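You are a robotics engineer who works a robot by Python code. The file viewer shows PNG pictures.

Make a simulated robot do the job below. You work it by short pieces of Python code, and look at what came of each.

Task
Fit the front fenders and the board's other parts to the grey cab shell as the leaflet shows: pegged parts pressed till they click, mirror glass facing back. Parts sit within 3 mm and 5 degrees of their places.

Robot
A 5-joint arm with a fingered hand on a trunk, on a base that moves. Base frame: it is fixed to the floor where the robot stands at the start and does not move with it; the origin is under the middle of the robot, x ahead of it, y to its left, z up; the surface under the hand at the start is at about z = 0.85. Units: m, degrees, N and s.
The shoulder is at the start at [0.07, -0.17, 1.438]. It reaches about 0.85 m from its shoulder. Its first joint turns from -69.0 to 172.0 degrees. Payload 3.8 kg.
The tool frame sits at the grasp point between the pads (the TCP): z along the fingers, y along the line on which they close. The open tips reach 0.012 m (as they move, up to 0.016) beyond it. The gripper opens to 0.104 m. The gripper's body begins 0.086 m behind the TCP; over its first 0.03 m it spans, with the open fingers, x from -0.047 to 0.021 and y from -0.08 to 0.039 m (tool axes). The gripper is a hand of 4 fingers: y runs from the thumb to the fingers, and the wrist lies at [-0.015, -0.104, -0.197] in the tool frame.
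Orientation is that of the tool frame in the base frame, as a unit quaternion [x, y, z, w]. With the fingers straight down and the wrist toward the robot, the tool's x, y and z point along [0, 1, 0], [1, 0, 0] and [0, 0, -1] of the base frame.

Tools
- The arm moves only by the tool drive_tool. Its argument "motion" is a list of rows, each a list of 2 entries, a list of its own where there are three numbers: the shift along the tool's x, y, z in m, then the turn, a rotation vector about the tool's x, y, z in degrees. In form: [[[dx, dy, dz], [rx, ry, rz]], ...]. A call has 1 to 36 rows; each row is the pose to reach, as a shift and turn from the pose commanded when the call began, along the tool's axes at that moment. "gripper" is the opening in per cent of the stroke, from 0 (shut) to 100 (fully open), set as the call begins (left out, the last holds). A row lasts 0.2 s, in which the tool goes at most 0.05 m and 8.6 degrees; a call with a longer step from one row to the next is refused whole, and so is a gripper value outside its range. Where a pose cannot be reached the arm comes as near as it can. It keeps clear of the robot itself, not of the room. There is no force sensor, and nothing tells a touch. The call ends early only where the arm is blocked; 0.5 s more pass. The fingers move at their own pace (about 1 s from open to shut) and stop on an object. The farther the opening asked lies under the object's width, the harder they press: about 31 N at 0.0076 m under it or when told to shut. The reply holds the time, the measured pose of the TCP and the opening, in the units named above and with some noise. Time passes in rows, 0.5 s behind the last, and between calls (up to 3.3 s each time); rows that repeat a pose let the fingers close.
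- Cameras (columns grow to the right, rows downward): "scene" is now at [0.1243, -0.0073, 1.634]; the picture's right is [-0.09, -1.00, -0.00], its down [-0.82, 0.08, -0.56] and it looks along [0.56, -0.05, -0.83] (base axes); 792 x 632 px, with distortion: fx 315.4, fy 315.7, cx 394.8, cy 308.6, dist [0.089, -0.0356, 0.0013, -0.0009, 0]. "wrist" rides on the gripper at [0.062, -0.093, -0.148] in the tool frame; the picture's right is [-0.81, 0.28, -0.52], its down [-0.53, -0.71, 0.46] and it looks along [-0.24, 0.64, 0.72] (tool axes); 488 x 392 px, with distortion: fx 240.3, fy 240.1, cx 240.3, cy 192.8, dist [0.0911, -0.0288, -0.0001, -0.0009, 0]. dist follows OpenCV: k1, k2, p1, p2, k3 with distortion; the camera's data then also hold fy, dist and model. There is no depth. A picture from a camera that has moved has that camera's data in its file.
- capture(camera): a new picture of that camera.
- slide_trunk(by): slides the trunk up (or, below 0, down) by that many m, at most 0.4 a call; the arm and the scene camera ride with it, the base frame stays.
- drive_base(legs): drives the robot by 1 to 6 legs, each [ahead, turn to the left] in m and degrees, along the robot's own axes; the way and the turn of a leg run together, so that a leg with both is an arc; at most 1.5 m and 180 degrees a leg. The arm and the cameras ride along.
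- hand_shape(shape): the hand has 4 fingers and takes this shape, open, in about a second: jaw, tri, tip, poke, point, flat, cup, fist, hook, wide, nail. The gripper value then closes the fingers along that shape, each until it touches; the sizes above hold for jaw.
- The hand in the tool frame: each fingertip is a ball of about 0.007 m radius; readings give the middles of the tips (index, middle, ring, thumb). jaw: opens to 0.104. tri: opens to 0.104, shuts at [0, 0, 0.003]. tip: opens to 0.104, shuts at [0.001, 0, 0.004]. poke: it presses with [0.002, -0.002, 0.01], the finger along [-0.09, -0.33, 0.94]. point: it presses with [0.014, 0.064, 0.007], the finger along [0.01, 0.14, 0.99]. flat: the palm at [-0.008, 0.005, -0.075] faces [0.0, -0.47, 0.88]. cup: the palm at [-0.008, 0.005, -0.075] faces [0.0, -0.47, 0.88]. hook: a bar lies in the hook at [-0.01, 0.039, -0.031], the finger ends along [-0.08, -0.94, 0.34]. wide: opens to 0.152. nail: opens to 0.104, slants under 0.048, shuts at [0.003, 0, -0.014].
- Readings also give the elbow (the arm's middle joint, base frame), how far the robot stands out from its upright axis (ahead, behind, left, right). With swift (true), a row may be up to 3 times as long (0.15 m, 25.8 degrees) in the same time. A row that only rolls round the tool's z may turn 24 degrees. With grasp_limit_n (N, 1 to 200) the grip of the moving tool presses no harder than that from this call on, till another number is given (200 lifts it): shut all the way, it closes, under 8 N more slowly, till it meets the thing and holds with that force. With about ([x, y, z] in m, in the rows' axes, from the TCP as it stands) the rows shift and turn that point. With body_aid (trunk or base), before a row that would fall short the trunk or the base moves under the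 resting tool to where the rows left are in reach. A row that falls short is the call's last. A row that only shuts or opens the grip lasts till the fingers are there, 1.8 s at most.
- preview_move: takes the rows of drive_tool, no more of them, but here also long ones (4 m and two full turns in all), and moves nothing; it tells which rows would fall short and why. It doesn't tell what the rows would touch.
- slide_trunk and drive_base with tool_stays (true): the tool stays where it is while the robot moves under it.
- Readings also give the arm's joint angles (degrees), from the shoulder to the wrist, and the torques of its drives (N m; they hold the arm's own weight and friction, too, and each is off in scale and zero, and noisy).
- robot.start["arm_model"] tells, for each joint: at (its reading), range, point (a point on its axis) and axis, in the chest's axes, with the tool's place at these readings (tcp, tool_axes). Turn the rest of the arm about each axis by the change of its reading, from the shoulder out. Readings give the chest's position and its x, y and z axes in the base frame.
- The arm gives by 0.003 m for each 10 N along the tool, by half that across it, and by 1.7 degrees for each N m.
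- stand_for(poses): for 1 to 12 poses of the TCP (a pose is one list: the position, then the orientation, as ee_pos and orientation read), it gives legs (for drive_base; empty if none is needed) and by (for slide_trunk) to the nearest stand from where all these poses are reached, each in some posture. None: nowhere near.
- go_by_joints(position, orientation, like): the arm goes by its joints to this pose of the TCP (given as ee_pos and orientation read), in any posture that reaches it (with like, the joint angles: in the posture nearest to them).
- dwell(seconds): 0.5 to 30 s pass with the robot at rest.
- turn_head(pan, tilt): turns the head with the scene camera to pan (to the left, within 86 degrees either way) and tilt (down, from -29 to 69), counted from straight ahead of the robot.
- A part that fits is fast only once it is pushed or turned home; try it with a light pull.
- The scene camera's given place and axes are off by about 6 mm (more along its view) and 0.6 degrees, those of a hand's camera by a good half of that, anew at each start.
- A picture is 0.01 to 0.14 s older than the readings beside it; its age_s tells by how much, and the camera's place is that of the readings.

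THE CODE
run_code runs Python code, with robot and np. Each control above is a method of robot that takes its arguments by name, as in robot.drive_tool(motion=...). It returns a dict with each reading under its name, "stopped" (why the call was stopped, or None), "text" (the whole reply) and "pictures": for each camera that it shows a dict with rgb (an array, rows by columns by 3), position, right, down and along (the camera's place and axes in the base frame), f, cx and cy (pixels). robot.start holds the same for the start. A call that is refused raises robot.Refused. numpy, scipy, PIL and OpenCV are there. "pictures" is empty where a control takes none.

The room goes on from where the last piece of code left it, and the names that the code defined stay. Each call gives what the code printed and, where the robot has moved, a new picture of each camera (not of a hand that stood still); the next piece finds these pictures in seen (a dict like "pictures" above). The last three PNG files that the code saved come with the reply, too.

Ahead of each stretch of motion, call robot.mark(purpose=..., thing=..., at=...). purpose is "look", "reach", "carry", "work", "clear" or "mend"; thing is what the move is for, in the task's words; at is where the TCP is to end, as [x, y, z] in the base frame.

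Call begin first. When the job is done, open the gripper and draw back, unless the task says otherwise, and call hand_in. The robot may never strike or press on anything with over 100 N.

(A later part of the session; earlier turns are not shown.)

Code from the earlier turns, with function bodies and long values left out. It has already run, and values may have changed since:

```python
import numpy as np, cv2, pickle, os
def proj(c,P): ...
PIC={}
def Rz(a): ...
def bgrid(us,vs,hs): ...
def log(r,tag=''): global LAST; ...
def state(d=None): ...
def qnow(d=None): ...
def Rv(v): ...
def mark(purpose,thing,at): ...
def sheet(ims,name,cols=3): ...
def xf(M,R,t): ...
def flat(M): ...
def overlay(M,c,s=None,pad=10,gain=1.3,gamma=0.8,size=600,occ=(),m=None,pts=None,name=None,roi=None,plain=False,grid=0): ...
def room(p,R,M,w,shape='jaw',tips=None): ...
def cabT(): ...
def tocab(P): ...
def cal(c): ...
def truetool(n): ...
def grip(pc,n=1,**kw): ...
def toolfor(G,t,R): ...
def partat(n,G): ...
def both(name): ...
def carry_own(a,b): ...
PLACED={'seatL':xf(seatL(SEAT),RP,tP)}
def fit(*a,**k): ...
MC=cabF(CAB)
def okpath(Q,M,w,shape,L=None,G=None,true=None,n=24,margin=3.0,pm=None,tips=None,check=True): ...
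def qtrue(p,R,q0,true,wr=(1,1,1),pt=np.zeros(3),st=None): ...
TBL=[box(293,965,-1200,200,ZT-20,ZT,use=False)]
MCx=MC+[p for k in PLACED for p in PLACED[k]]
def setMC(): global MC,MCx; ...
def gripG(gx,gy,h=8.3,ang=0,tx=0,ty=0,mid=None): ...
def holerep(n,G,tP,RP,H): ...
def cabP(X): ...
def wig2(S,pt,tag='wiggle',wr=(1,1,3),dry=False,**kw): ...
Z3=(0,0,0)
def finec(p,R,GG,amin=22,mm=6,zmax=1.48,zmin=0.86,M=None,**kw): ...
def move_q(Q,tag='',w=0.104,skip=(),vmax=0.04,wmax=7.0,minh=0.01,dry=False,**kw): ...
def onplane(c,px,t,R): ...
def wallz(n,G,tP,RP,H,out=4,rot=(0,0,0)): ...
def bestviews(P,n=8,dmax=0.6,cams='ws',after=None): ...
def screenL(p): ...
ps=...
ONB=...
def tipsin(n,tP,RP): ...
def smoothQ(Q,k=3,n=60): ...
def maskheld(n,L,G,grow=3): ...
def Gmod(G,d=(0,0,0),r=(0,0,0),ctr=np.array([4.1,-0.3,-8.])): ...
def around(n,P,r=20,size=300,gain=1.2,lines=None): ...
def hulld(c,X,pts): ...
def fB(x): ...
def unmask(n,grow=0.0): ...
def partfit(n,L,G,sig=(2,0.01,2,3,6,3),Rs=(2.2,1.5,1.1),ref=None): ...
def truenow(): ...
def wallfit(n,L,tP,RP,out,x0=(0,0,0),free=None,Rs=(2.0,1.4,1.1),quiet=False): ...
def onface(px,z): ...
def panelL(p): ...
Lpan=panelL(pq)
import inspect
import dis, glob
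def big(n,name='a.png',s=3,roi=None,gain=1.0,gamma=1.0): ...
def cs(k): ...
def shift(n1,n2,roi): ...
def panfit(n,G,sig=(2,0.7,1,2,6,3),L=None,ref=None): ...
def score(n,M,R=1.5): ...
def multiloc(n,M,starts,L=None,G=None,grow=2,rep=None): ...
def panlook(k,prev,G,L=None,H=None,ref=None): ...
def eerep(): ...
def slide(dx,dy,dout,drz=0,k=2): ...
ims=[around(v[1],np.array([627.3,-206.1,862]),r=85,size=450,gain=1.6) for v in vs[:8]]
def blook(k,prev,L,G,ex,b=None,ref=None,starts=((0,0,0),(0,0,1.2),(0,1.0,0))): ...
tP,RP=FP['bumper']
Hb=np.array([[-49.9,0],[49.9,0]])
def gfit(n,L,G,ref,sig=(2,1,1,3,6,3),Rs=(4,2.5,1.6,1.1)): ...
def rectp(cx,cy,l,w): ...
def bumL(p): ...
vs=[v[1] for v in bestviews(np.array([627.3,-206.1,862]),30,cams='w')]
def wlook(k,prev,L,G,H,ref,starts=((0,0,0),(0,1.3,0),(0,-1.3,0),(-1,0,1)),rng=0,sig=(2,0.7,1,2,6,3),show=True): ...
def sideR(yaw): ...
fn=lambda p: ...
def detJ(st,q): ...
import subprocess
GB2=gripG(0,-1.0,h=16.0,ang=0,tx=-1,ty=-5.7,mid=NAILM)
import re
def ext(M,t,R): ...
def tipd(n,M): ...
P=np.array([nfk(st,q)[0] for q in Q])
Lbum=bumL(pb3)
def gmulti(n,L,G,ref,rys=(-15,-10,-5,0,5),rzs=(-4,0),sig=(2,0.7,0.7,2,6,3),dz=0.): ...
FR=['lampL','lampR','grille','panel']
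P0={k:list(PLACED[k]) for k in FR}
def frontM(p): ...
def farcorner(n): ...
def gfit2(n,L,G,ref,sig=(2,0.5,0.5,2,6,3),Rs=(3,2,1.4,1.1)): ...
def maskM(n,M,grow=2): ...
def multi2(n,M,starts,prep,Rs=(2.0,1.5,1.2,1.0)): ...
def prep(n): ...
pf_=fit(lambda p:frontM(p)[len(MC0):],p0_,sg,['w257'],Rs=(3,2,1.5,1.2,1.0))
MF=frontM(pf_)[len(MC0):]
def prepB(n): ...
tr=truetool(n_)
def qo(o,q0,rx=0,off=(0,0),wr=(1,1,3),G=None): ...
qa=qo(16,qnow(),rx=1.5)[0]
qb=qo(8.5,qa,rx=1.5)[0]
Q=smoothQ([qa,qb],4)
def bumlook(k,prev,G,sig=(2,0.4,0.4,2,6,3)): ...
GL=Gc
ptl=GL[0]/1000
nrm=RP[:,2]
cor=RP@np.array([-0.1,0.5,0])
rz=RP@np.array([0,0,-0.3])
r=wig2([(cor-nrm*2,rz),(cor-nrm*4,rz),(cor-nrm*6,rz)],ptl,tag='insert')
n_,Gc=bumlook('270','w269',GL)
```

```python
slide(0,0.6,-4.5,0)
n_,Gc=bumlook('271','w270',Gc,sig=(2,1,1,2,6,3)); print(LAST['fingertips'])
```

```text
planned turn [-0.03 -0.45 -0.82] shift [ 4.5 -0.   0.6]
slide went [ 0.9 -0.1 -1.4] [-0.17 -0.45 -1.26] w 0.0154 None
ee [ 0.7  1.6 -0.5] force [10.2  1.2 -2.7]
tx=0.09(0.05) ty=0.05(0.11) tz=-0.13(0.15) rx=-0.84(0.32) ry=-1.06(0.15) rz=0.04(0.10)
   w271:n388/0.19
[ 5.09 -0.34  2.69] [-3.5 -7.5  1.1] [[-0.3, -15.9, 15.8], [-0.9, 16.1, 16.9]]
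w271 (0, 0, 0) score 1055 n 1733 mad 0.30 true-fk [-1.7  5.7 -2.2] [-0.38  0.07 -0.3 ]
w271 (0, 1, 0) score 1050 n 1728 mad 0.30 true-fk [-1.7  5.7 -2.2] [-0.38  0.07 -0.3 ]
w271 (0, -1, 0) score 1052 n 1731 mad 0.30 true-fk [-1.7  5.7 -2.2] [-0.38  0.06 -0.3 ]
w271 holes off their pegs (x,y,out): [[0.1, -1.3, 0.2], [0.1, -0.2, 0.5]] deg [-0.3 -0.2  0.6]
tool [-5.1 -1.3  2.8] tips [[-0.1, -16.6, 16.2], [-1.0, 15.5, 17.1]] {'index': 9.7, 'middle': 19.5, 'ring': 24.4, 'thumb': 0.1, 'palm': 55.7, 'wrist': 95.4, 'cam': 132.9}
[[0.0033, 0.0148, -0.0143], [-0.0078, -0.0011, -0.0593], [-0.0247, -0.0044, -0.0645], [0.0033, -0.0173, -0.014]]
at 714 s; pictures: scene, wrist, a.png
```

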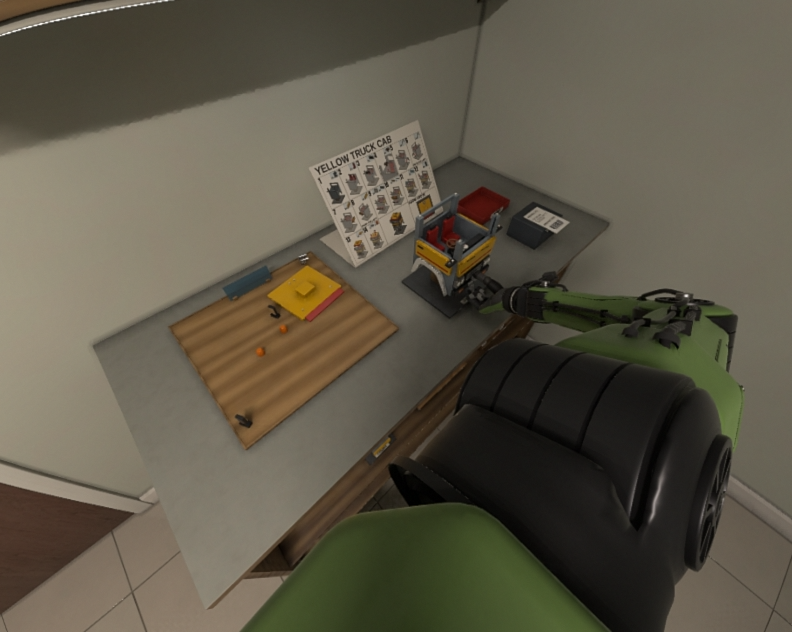

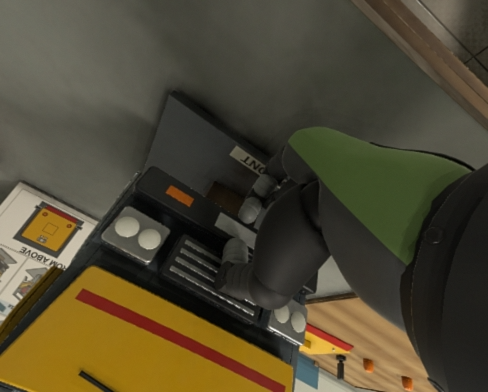

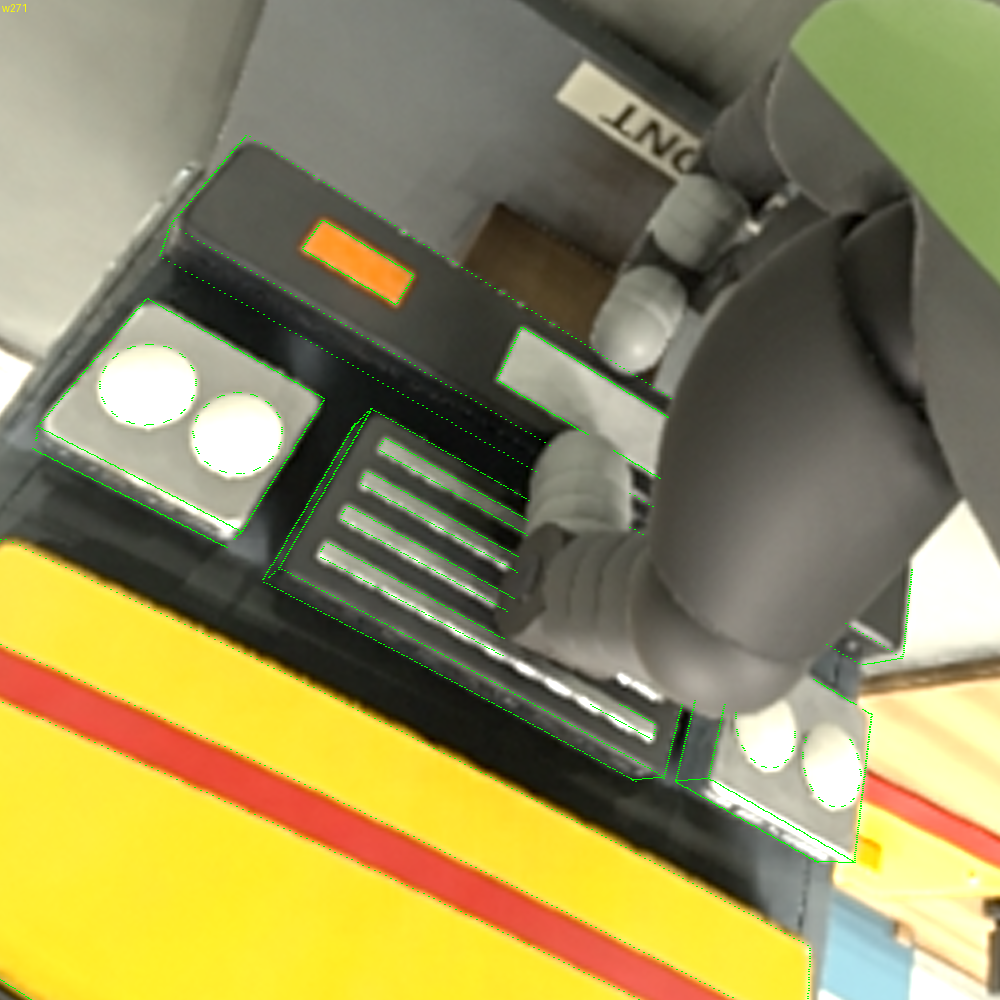

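```python
S=[(RP@np.array([0,0.4,-0.5]),RP@np.array([1.2,0,0])),(RP@np.array([0,0.8,-1.3]),RP@np.array([2.4,0,0]))]
r=wig2(S,ptl,tag='tip+press',wr=(3,0.2,3)); assert not r['stopped']; eerep(); print(LAST['fingertips'])
n_,Gc=bumlook('272','w271',Gmod(Gc,(0,0,0),(0,3,0)),sig=(2,1,1,3,6,3))
```

```text
planned turn [-0.09 -2.37  1.07] shift [ 1.3 -0.   0.8]
tip+press went [0.6 0.3 0.3] [-0.01 -2.25  1.  ] w 0.0158 None
ee [ 0.4  1.6 -0.9] force [9.2 0.9 2.6]
[[0.0033, 0.0134, -0.0134], [-0.0078, -0.0011, -0.0593], [-0.0247, -0.0044, -0.0645], [0.0033, -0.0173, -0.014]]
tx=0.13(0.05) ty=-0.55(0.11) tz=-0.60(0.15) rx=-2.30(0.34) ry=-1.95(0.14) rz=-0.11(0.10)
   w272:n378/0.17
[ 5.42 -0.46  2.07] [-5.8 -6.4  1.1] [[-0.4, -15.2, 13.7], [-0.9, 15.4, 16.9]]
w272 (0, 0, 0) score 1069 n 1756 mad 0.31 true-fk [-1.8  5.7 -2.5] [-0.42  0.05 -0.38]
w272 (0, 1, 0) score 1063 n 1746 mad 0.32 true-fk [-1.8  5.6 -2.5] [-0.42  0.04 -0.39]
w272 (0, -1, 0) score 1066 n 1747 mad 0.31 true-fk [-1.8  5.6 -2.5] [-0.42  0.04 -0.38]
w272 holes off their pegs (x,y,out): [[0.2, -1.3, 0.1], [0.1, -0.0, 0.8]] deg [-0.3 -0.4  0.7]
tool [-5.3 -1.4  2.4] tips [[-0.1, -15.7, 14.3], [-1.0, 14.8, 17.3]] {'index': 7.6, 'middle': 18.2, 'ring': 22.9, 'thumb': 0.5, 'palm': 53.1, 'wrist': 97.2, 'cam': 134.9}
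at 715 s; pictures: scene, wrist, a.png
```

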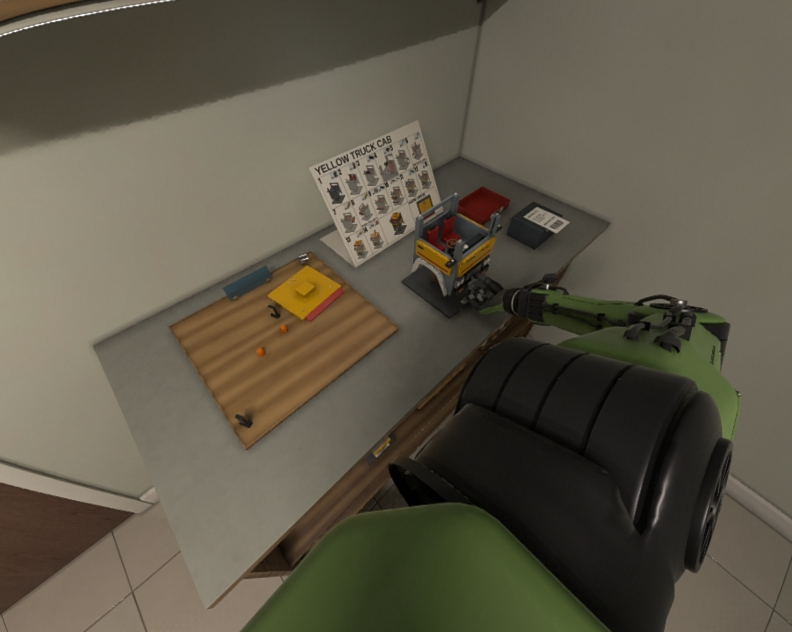

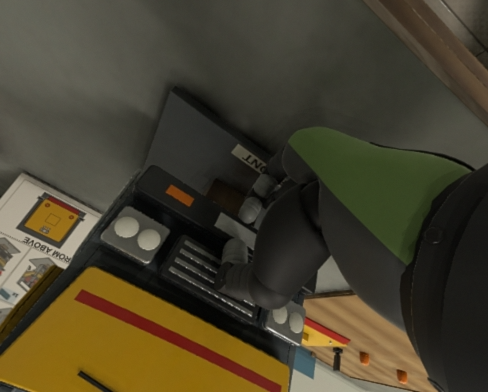

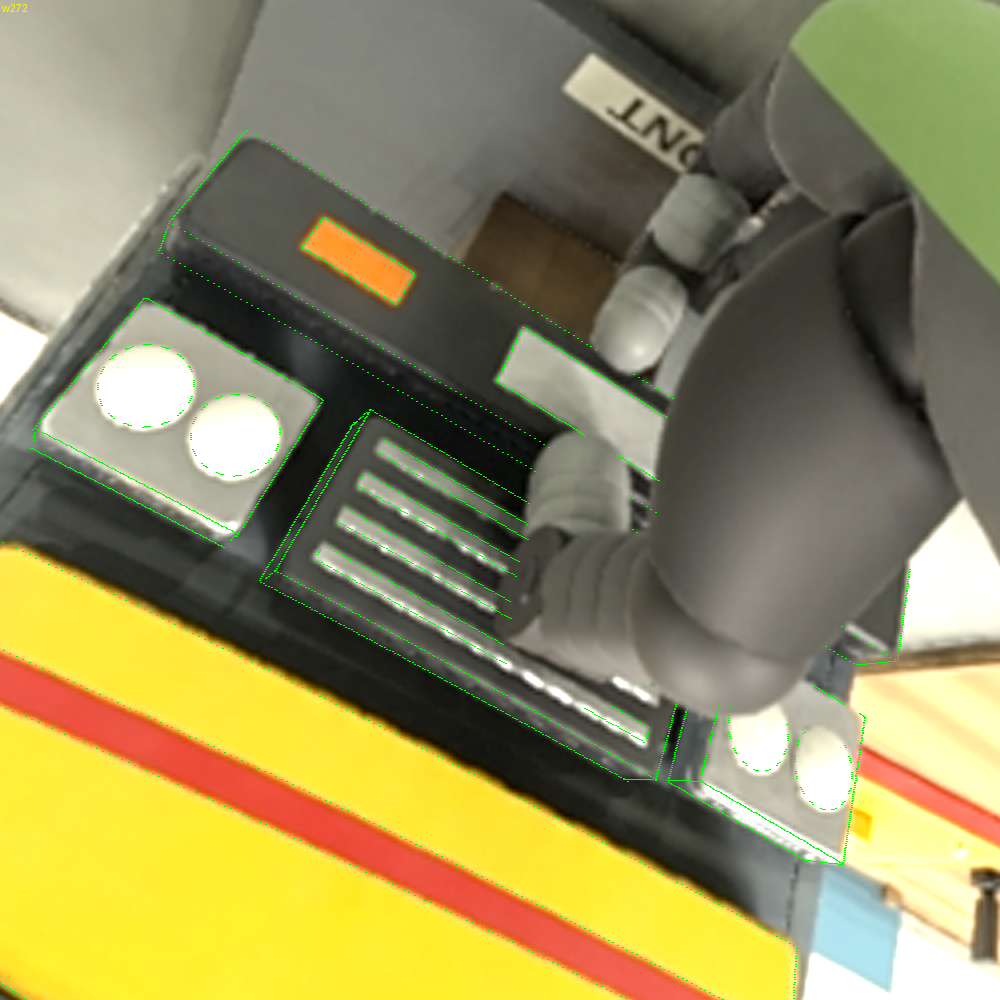

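```python
r=wig2([(nrm*2.3+[0,0,-0.2],Z3),(nrm*4.6+[0,0,-0.4],Z3)],ptl,tag='ease',wr=(1,0.3,3)); eerep()
r=grip(0,1,grasp_limit_n=1.5)
r=wig2([(nrm*1.7,Z3),(nrm*3.5,Z3)],ptl,tag='light pull',wr=(1,0.3,3)); eerep(); print(LAST['fingertips'],LAST['gripper_width'])
both('273'); n_='w273'; PIC[n_]['own']=carry_own('w272',n_)
multi2(n_,MF,[(0,0,0),(0,1,0),(0,-1,0)],lambda n:maskheld(n,Lbum,Gc,grow=4),Rs=(3,2,1.5,1.2,1.0)); unmask(n_,0); farcorner(n_)
p_,R_=truetool(n_); print('tool',((p_*1000-tP)@RP).round(1))
p=wallfit(n_,Lbum,tP,RP,0.4,(0.15,-0.65,0.7),free=dict(o=4,ry=3,rx=2.0),Rs=(3,2,1.4,1.1))
overlay(fit.Ms[0]+MF,n_,size=1000,gain=2.2,roi=(90,130,340,380),name='/workdir/a.png')
```

```text
planned turn [-0.07  0.05  0.98] shift [-4.6  0.1 -0.4]
ease went [ 0.6 -0.2  0.7] [0.01 0.   1.07] w 0.015 None
ee [ 0.2  1.7 -0.5] force [0.6 1.9 5.5]
grip None 0.0152 [[0.0027, 0.0148, -0.0133], [-0.0075, -0.002, -0.0579], [-0.0247, -0.0044, -0.0645], [0.0033, -0.0174, -0.0152]]
planned turn [-0.06  0.04  0.81] shift [-3.5  0.  -0. ]
light pull went [-2.   2.4  1.1] [-0.13 -0.38  1.13] w 0.0157 None
ee [-1.2  3.5  1.2] force [-2.5  1.7  3.8]
[[0.0032, 0.0162, -0.0135], [-0.0078, -0.004, -0.0506], [-0.0245, -0.0065, -0.0596], [0.0031, -0.0163, -0.0146]] 0.0157
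w273 (0, 0, 0) score 1074 n 1747 mad 0.29 true-fk [-2.   4.6 -3.7] [-0.44  0.08 -0.48]
w273 (0, 1, 0) score 1072 n 1744 mad 0.29 true-fk [-2.   4.6 -3.7] [-0.44  0.07 -0.49]
w273 (0, -1, 0) score 1069 n 1738 mad 0.29 true-fk [-2.   4.6 -3.7] [-0.44  0.07 -0.48]
tool [-5.9 -0.1  4.3]
x=0.18(0.05) y=-0.48(0.15) rz=0.63(0.10) o=0.49(0.19) ry=-0.33(0.16) rx=-0.14(0.36)
   w273:n363/0.20
at 717 s; pictures: scene, wrist, a.png
```

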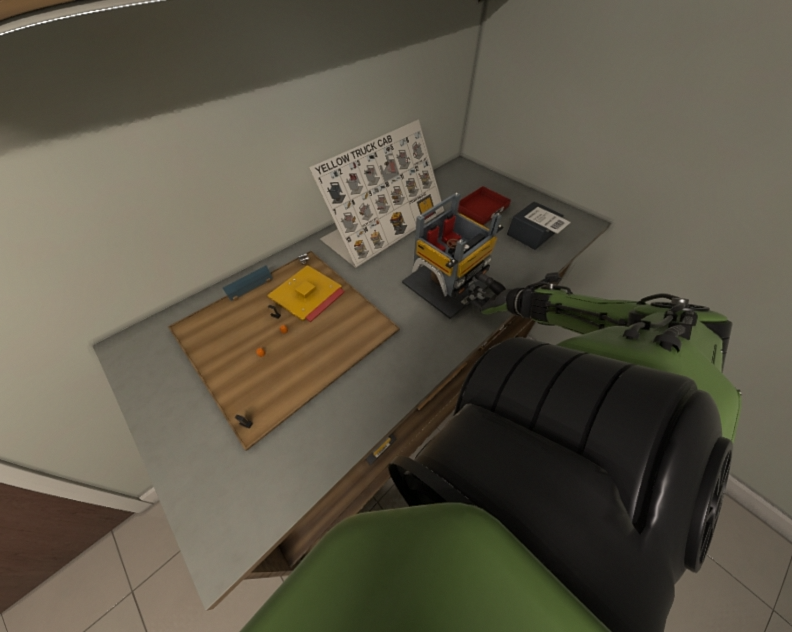

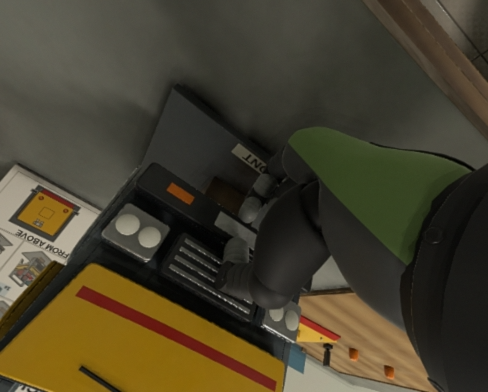

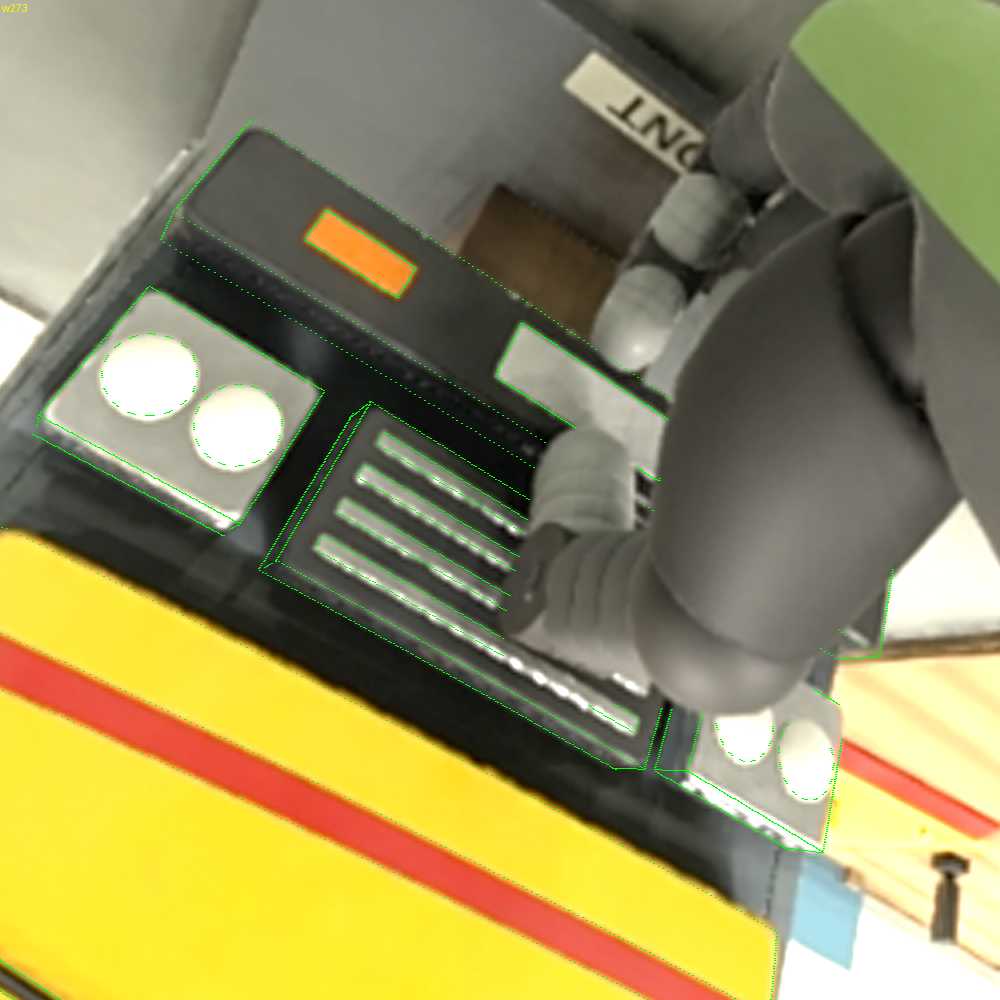

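```python
PLACED['bumper']=xf(Lbum,RP,tP); setMC()
print(ps if 'ps' in globals() else None); print(ONB['screen'][1])
for y in (63,-63):
    P=cabP([5,y,1084.7]); vs=bestviews(P,10,cams='w'); print(y,vs)
P=cabP([5,63,1084.7]); vs=[v[1] for v in bestviews(P,12,cams='w')]
ims=[around(n,P,r=18,size=300,gain=1.7) for n in vs]
P=cabP([5,-63,1084.7]); vs=[v[1] for v in bestviews(P,12,cams='w')]
ims+=[around(n,P,r=18,size=300,gain=1.7) for n in vs]
sheet(ims,'/workdir/a.png',6)
```

```text
{'u': 864.2518042130419, 'v': -164.7739595720848, 'z': 852.4541898815179, 'yaw': 89.21914575793859, 'lean': -0.00894893451028684, 'L': 128.8004558947967, 'H': 55.0662618227813, 't': 2.312625053956857}
(array([ 864.2518, -164.774 ,  852.4542]), array([[ 0.0136, -0.9999,  0.    ],
       [ 0.9999,  0.0136,  0.    ],
       [ 0.    ,  0.    ,  1.    ]]))
Traceback (most recent call last):
  File "code614", line 4, in <module>
    P=cabP([5,y,1084.7]); vs=bestviews(P,10,cams='w'); print(y,vs)
                             ~~~~~~~~~^^^^^^^^^^^^^^^
  File "code394", line 5, in bestviews
    d,cs,uv=dist_(k,np.array(P,float)); H,W=PIC[k]['mask'].shape
            ~~~~~^^^^^^^^^^^^^^^^^^^^^
  File "code363", line 11, in dist_
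    def dist_(n,P): c=cal(n); v=P/1000-c['position']; uv=proj(c,P[None]/1000)[0]; return np.linalg.norm(v), v@c['along']/np.linalg.norm(v), uv
                                                         ~~~~^^^^^^^^^^^^^^^^
IndexError: index 2 is out of bounds for axis 1 with size 1
at 717 s; pictures: none, as the robot has not moved
```

```python
cP=lambda x,y,z: np.ravel(cabP([x,y,z]))
ims=[]
for y in (63,-63):
    P=cP(5,y,1084.7); vs=bestviews(P,12,cams='w'); print(y,[(float(v[0]),)+tuple(v[1:]) for v in vs])
    ims+=[around(v[1],P,r=18,size=300,gain=1.7) for v in vs]
sheet(ims,'/workdir/a.png',6)
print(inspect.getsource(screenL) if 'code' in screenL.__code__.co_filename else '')
```

```text
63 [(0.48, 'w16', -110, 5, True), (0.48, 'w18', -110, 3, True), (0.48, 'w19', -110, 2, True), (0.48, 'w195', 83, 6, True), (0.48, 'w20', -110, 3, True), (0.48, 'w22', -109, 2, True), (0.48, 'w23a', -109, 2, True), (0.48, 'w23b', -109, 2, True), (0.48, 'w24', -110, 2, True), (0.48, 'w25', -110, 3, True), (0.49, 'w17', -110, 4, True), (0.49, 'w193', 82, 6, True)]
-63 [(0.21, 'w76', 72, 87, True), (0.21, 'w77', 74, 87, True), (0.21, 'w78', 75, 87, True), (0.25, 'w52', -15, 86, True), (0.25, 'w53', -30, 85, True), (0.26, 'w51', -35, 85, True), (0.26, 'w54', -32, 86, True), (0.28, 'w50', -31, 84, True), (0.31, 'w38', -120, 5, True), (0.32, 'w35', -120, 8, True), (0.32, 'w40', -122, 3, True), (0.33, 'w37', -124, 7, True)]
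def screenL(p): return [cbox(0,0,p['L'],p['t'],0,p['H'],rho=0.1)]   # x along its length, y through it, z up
at 717 s; pictures: a.png
```

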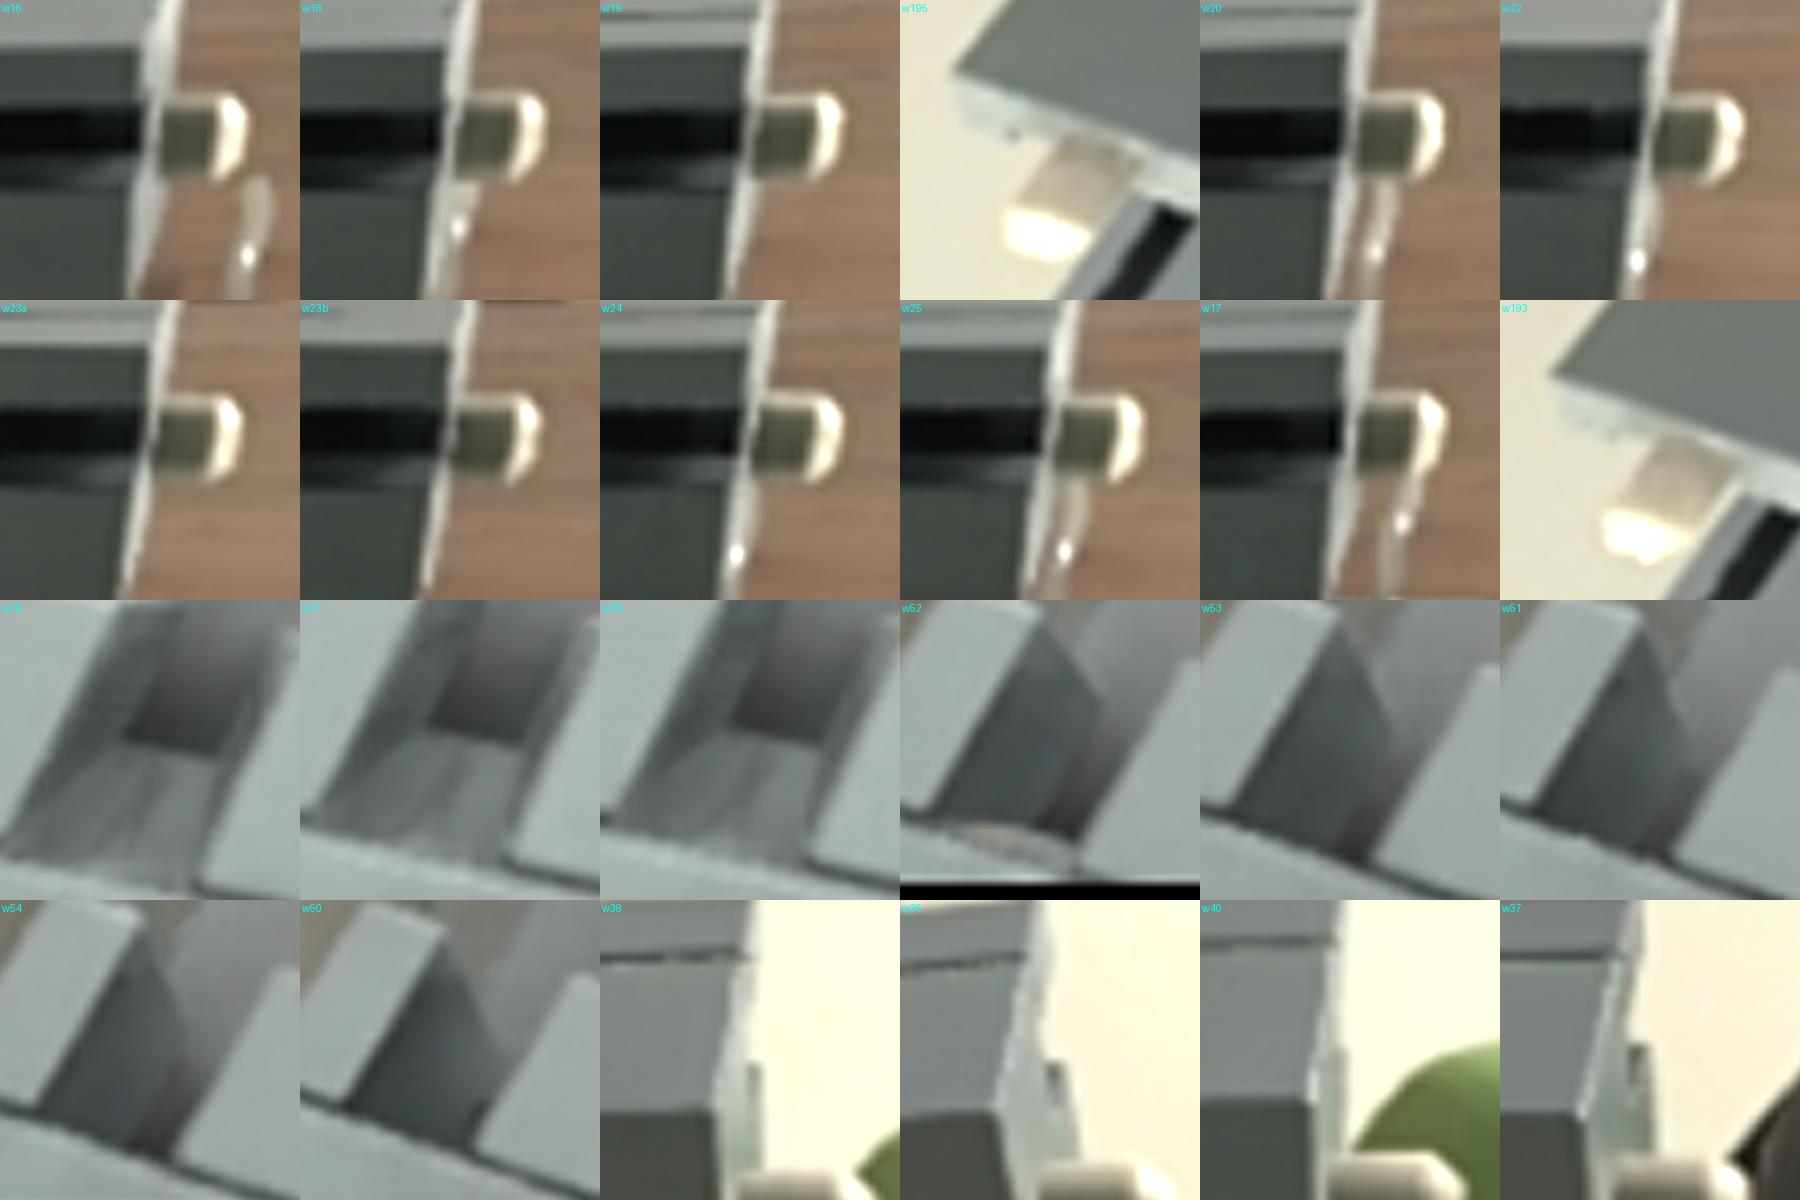

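```python
ims=[]
for n in ('w76','w52','w50'):
    c=cal(n); uv=proj(c,cP(7,-66,1084.7)[None]/1000)[0]; print(n,uv,PIC[n].get('own'))
    roi=(int(uv[0]-60),int(uv[1]-60),int(uv[0]+60),int(uv[1]+60))
    ims.append(overlay(MC,n,size=600,gain=1.3,roi=roi))
sheet(ims,'/workdir/a.png',3)
for i,m in enumerate(MC):
    F_=tocab(flat([m])[0]); 
    if F_[:,2].max()>1080 and F_[:,0].min()<20: print(i,F_.min(0).round(1),F_.max(0).round(1))
```

```text
w76 [ 96.7668 378.9333] [-0.0097  2.5025  0.6973  0.2451  0.2176 -0.0101]
w52 [ 85.9461 394.8941] [ 0.1595  2.6075  0.6158  0.2801  0.4127 -0.1014]
w50 [ 83.1302 386.4029] [-0.3349  2.6125  2.1859  0.3436  0.3676 -0.095 ]
1 [  -0.    60.5 1027.7] [  14.    75.  1084.6]
4 [   0.    60.5 1027.7] [   2.9   60.5 1084.6]
5 [   7.2   60.5 1027.7] [  14.    60.5 1084.6]
7 [   0.1  -74.8 1027.7] [  14.1  -60.3 1084.6]
10 [   0.1  -60.3 1027.7] [   3.   -60.3 1084.6]
11 [   7.3  -60.3 1027.7] [  14.1  -60.3 1084.6]
18 [   5.8   68.  1084.1] [  10.2   72.4 1089.4]
32 [   5.9  -72.2 1084.1] [  10.3  -67.8 1089.4]
at 717 s; pictures: a.png
```

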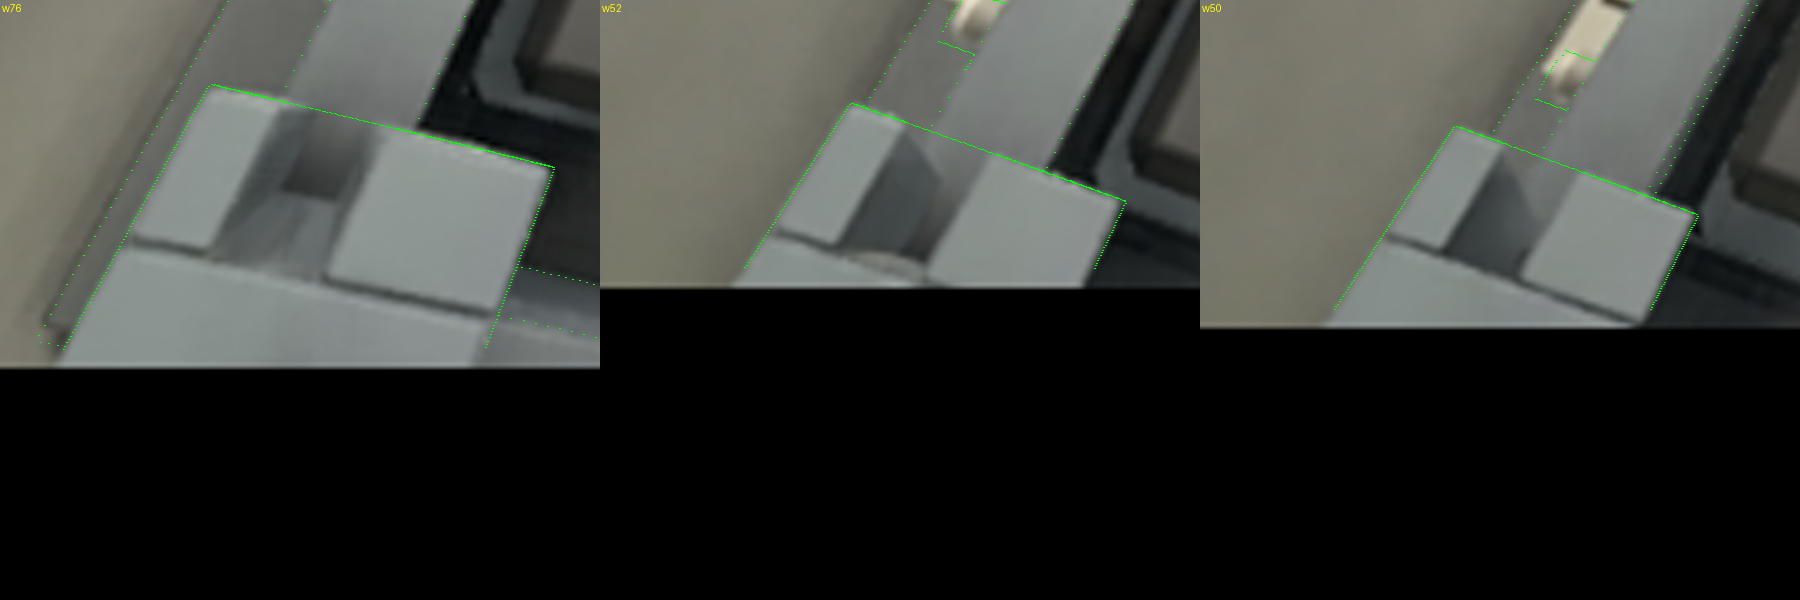

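```python
Rc,tc=cabT()
c=cal('w76'); uv=proj(c,cP(7,-66,1084.7)[None]/1000)[0]; x0,y0=int(uv[0]-60),int(uv[1]-60)
for nm,px in (('front inner corner',(208,85)),('slot front mouth',(278,101)),('slot front end',(205,258)),('slot rear mouth',(383,124)),('slot rear end',(322,284)),('rear inner corner',(554,167)),('seam front',(124,243))):
    print(nm,onplane(c,np.array([x0+px[0]/5,y0+px[1]/5]),cP(0,0,1084.7),Rc).round(2))
ims=[]
for n in ('w215','w216','w217','w253'):
    ims.append(overlay(ONB['screen'][0] if not isinstance(ONB['screen'][0],np.ndarray) and False else xf(screenL(ps),Rz(ps['yaw']),np.array([ps['u'],ps['v'],ps['z']])),n,size=800,gain=1.4,pad=15,plain=True))
sheet(ims,'/workdir/a.png',2)
```

```text
front inner corner [  0.06 -60.32]
slot front mouth [  2.71 -60.3 ]
slot front end [  2.98 -65.29]
slot rear mouth [  6.82 -60.23]
slot rear end [  7.29 -65.33]
rear inner corner [ 14.02 -60.25]
seam front [  0.17 -65.35]
at 717 s; pictures: a.png
```

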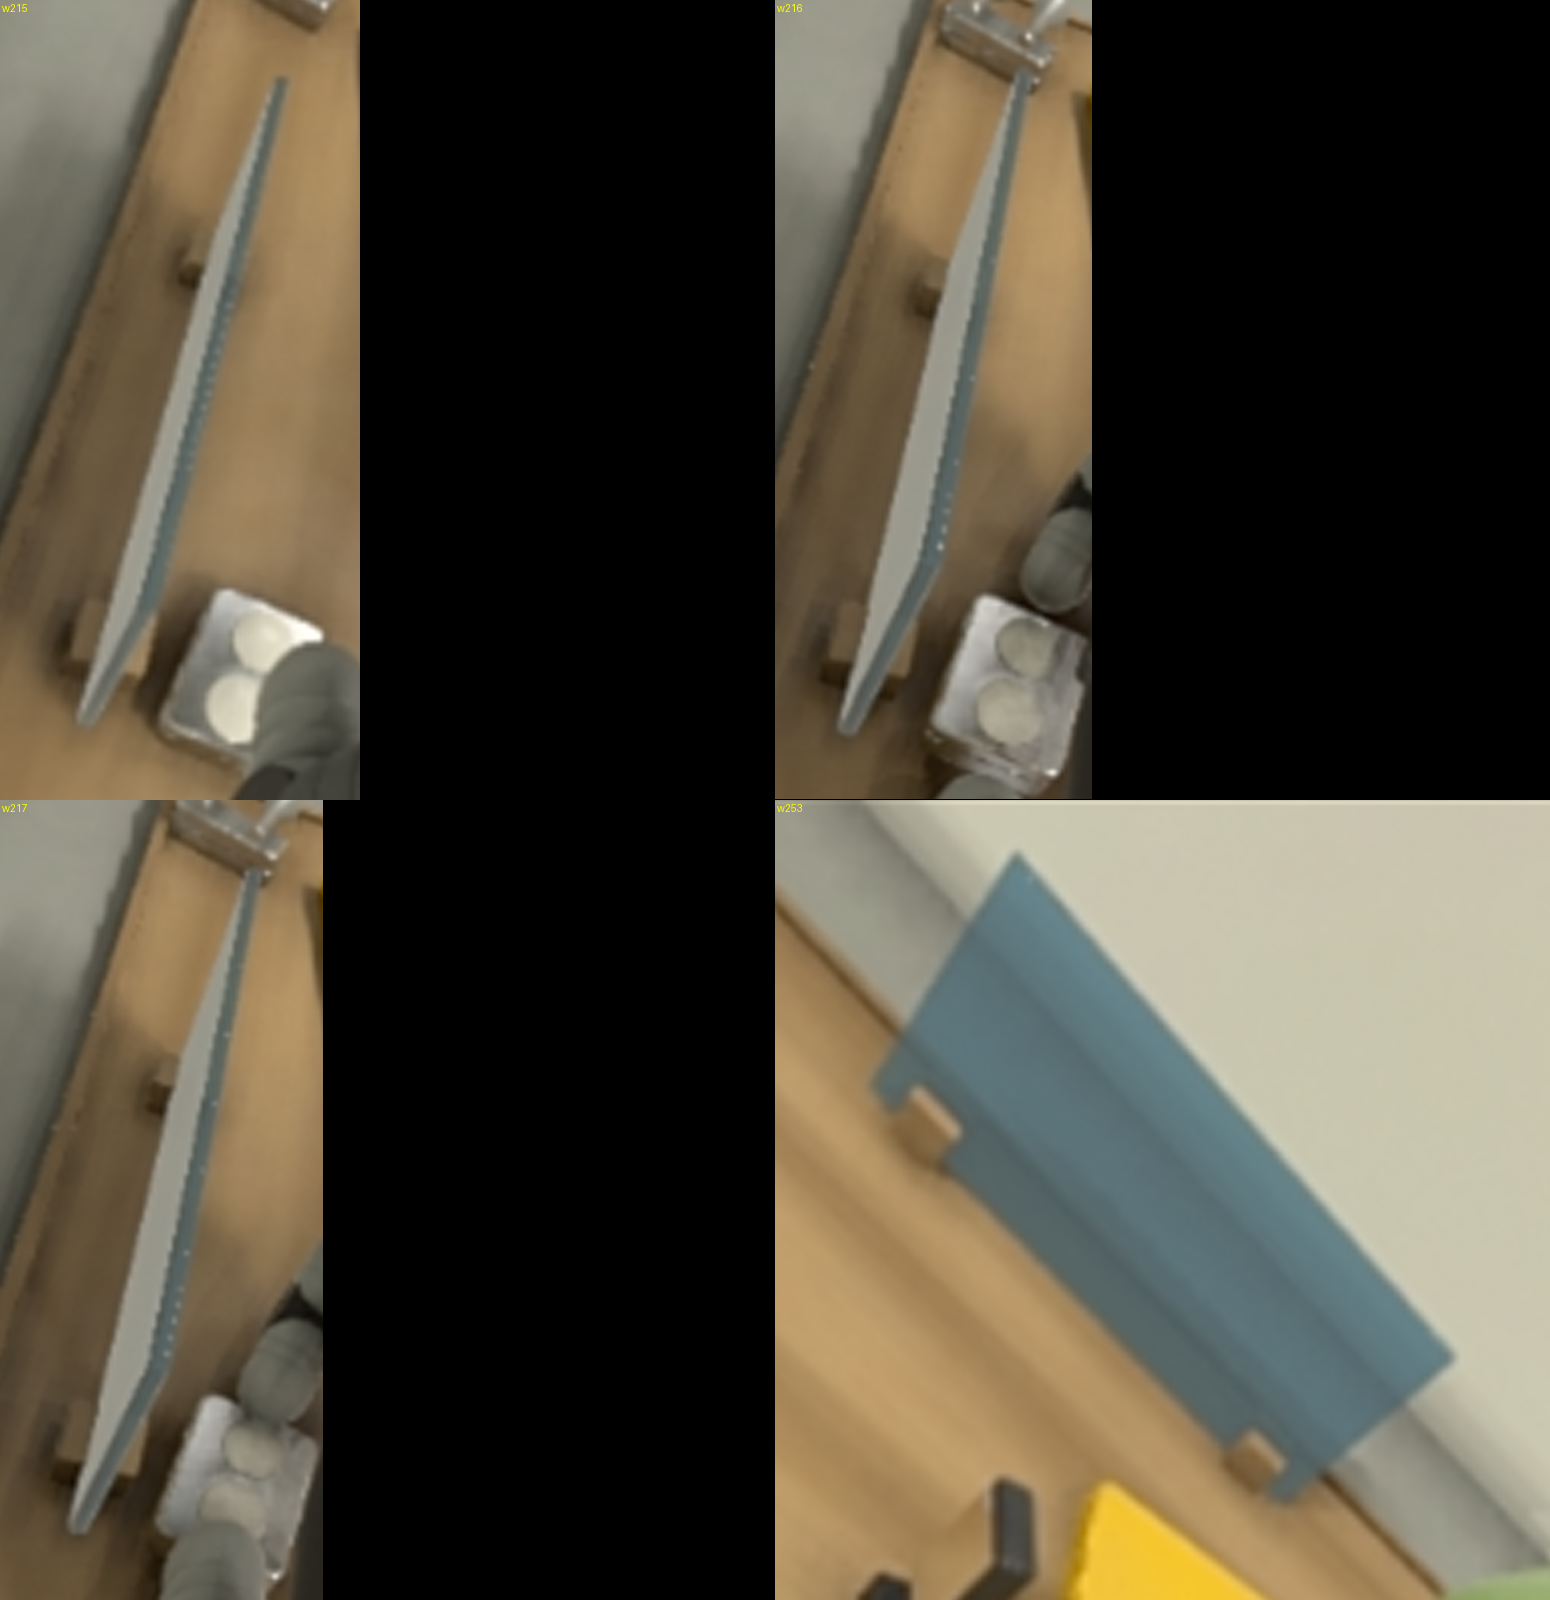

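```python
Lscr=screenL(dict(L=129.0,t=2.7,H=55.1)); bS=(np.array([864.25,-164.8,852.45]),Rz(89.2))
tS,RS=cP(5.0,0,1028.65),Rc@Rz(90)
def scrG(depth=11,gx=0,tx=0,ty=0,ang=0): return gripG(gx,0,h=55.1-depth,ang=ang,tx=tx,ty=ty,mid=np.array([0,0,3.5]))
print(scrG())
st=state(); print(st)
HS=np.arange(-60,90,3.0)
def lst(C,zmin=1.0): return [(int(round(c[2])),round(float(c[3]),2)) for c in C if c[3]>zmin]
for ang in (0,180):
  for ty in (-15,-8,0,8,15):
    G_=scrG(ty=ty,ang=ang); p,R=toolfor(G_,*bS); C=finec(p,R,bgrid([st[0]],[st[1]],HS),hc=-0.06); print(ang,ty,'pick',lst(C))
for ang in (0,180):
  for ty in (-15,-8,0,8,15):
    G_=scrG(ty=ty,ang=ang); p,R=toolfor(G_,tS,RS); C=finec(p,R,bgrid([st[0]],[st[1]],HS),hc=-0.06); print(ang,ty,'place',lst(C))
```

```text
(array([ 0. ,  0. , 47.6]), array([[ 1.,  0.,  0.],
       [ 0., -1.,  0.],
       [ 0.,  0., -1.]]))
[0.0236 0.0184 2.2338 1.3652]
0 -15 pick []
0 -8 pick []
0 0 pick [(87, 1.04)]
0 8 pick [(81, 1.04), (84, 1.1)]
0 15 pick [(33, 1.07), (36, 1.11), (39, 1.13), (48, 1.18), (51, 1.2), (78, 1.06)]
180 -15 pick []
180 -8 pick []
180 0 pick []
180 8 pick []
180 15 pick []
0 -15 place [(-21, 1.33), (-18, 1.36), (-15, 1.38), (-12, 1.41), (-9, 1.43), (-6, 1.45), (-3, 1.47), (57, 1.25), (57, 1.48)]
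0 -8 place [(-21, 1.3), (-18, 1.34), (-15, 1.37), (-12, 1.39), (-9, 1.42), (-6, 1.44), (-3, 1.46)]
0 0 place [(-21, 1.24), (-18, 1.29), (-15, 1.34), (-12, 1.37), (-9, 1.4), (-6, 1.42), (-3, 1.44), (51, 1.31), (51, 1.45)]
0 8 place [(-18, 1.02), (-18, 1.22), (-15, 1.29), (-12, 1.33), (-9, 1.36), (-6, 1.39), (-3, 1.42), (45, 1.45)]
0 15 place [(-15, 1.07), (-15, 1.2), (-12, 1.01), (-12, 1.27), (-9, 1.32), (-6, 1.35), (-3, 1.38)]
180 -15 place []
180 -8 place []
180 0 place []
180 8 place []
180 15 place []
at 717 s; pictures: none, as the robot has not moved
```

```python
import time
print(subprocess.run("grep -h -A14 '^def finec' /workdir/lib*.py | tail -n 16 | cut -c1-260",shell=True,capture_output=True,text=True).stdout)
t0=time.time(); GG=bgrid([0.02],np.arange(-0.8,0.21,0.05),np.arange(-60,121,4.0))
def tab(C,zmin=1.0):
    for v in np.unique(C[:,1].round(3)):
        c=C[(abs(C[:,1]-v)<1e-3)&(C[:,3]>zmin)]
        if len(c): print('   v %.2f'%v,' '.join('%d/%.2f'%(round(x[2]),x[3]) for x in c[::max(1,len(c)//6)]))
for ty in (0,10):
    G_=scrG(ty=ty); p,R=toolfor(G_,*bS); C=finec(p,R,GG,hc=-0.06); print('pick',ty); tab(C)
print(time.time()-t0)
```

```text
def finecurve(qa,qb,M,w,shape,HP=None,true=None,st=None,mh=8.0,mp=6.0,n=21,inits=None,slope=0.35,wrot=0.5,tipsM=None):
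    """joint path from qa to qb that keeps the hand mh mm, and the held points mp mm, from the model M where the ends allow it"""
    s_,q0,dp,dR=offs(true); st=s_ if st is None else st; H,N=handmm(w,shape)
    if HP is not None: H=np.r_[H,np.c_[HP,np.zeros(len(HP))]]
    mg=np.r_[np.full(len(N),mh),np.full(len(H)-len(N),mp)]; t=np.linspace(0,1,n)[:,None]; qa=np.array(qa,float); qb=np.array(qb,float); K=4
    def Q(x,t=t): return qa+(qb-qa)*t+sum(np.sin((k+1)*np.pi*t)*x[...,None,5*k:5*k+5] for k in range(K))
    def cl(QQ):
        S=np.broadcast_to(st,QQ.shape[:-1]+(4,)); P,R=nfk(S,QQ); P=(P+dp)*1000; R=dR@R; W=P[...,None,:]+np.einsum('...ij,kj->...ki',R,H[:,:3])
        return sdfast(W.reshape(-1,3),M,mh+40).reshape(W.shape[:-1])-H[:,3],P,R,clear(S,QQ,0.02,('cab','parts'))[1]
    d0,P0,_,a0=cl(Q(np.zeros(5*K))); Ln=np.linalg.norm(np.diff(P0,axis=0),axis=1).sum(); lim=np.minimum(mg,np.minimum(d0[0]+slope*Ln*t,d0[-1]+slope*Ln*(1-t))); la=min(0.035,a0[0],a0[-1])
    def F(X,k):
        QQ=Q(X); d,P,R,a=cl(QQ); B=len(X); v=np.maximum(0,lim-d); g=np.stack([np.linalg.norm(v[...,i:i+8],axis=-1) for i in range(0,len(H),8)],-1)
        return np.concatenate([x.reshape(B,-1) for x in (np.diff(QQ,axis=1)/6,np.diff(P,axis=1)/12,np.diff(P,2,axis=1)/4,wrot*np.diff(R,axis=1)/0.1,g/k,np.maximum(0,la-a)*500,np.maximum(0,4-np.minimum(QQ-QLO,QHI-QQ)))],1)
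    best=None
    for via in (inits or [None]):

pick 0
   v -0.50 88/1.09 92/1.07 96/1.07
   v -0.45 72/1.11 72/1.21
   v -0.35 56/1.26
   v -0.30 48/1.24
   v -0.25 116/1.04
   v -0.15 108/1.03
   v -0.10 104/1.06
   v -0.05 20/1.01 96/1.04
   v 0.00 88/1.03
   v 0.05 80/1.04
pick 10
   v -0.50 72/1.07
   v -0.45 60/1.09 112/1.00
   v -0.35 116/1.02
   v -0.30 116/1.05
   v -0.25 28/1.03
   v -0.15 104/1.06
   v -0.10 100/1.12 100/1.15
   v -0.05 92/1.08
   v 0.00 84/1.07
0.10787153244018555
at 717 s; pictures: none, as the robot has not moved
```

```python
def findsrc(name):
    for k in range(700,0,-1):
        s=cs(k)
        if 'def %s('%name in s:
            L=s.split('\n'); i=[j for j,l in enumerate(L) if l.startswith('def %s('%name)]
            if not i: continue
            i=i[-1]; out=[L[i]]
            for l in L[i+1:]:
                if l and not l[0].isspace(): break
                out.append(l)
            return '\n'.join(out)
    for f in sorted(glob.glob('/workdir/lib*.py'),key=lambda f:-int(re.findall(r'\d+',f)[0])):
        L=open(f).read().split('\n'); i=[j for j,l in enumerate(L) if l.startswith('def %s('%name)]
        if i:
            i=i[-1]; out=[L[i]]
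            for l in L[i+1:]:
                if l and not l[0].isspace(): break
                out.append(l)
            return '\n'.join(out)
for n in ('finec','cands','nfk','clear','armfine','ikw','gripG','offs','bgrid','base','trunk'): print(findsrc(n))
```

```text
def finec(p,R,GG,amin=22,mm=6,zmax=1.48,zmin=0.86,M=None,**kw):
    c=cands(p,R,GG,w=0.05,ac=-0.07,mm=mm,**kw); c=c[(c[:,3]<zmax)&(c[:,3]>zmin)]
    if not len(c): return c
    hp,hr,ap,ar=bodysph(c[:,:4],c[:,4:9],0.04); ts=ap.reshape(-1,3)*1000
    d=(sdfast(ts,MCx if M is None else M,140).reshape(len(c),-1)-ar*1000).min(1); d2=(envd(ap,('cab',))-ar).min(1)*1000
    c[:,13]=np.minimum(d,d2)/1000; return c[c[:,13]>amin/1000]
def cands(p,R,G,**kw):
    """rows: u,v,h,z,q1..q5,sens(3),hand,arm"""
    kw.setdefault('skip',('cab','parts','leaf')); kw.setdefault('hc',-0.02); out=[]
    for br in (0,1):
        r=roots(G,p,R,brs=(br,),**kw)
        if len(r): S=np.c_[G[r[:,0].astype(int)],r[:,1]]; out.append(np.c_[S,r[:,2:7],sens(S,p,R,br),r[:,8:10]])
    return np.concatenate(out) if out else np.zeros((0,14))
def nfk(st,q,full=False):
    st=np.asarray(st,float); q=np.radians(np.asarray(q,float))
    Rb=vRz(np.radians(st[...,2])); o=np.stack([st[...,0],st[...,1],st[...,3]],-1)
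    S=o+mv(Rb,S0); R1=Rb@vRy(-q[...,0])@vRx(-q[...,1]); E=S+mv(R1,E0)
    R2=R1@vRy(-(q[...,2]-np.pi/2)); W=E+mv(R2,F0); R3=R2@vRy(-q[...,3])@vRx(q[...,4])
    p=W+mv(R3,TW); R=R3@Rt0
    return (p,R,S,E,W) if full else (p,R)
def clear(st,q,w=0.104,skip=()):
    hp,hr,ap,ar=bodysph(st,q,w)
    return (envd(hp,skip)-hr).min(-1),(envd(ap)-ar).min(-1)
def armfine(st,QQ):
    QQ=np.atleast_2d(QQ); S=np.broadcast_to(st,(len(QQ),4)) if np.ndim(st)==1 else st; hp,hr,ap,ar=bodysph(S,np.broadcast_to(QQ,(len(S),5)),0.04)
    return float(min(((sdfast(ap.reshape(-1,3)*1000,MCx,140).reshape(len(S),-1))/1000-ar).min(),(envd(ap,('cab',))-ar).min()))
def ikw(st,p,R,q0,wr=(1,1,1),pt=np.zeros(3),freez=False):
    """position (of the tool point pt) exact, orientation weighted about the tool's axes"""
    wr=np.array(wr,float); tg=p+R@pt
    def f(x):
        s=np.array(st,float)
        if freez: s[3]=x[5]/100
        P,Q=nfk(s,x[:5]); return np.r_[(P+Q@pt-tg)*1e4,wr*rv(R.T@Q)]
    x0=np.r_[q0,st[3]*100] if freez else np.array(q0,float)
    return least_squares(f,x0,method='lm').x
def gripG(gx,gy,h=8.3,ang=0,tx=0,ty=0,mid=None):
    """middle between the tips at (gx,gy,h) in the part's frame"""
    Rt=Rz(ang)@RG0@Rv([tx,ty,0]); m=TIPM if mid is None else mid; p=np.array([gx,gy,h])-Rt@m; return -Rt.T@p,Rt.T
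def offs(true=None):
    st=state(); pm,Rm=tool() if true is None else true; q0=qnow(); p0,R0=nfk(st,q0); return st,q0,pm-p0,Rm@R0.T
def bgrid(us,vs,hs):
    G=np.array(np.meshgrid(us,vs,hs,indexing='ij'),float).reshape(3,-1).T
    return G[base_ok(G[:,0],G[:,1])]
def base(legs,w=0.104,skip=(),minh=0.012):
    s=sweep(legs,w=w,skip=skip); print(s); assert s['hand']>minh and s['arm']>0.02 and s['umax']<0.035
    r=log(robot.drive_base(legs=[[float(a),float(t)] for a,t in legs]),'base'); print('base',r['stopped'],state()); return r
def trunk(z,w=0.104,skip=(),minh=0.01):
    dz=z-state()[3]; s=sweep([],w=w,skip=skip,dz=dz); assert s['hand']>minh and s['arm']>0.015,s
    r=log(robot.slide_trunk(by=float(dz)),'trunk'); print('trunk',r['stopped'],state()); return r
at 717 s; pictures: none, as the robot has not moved
```

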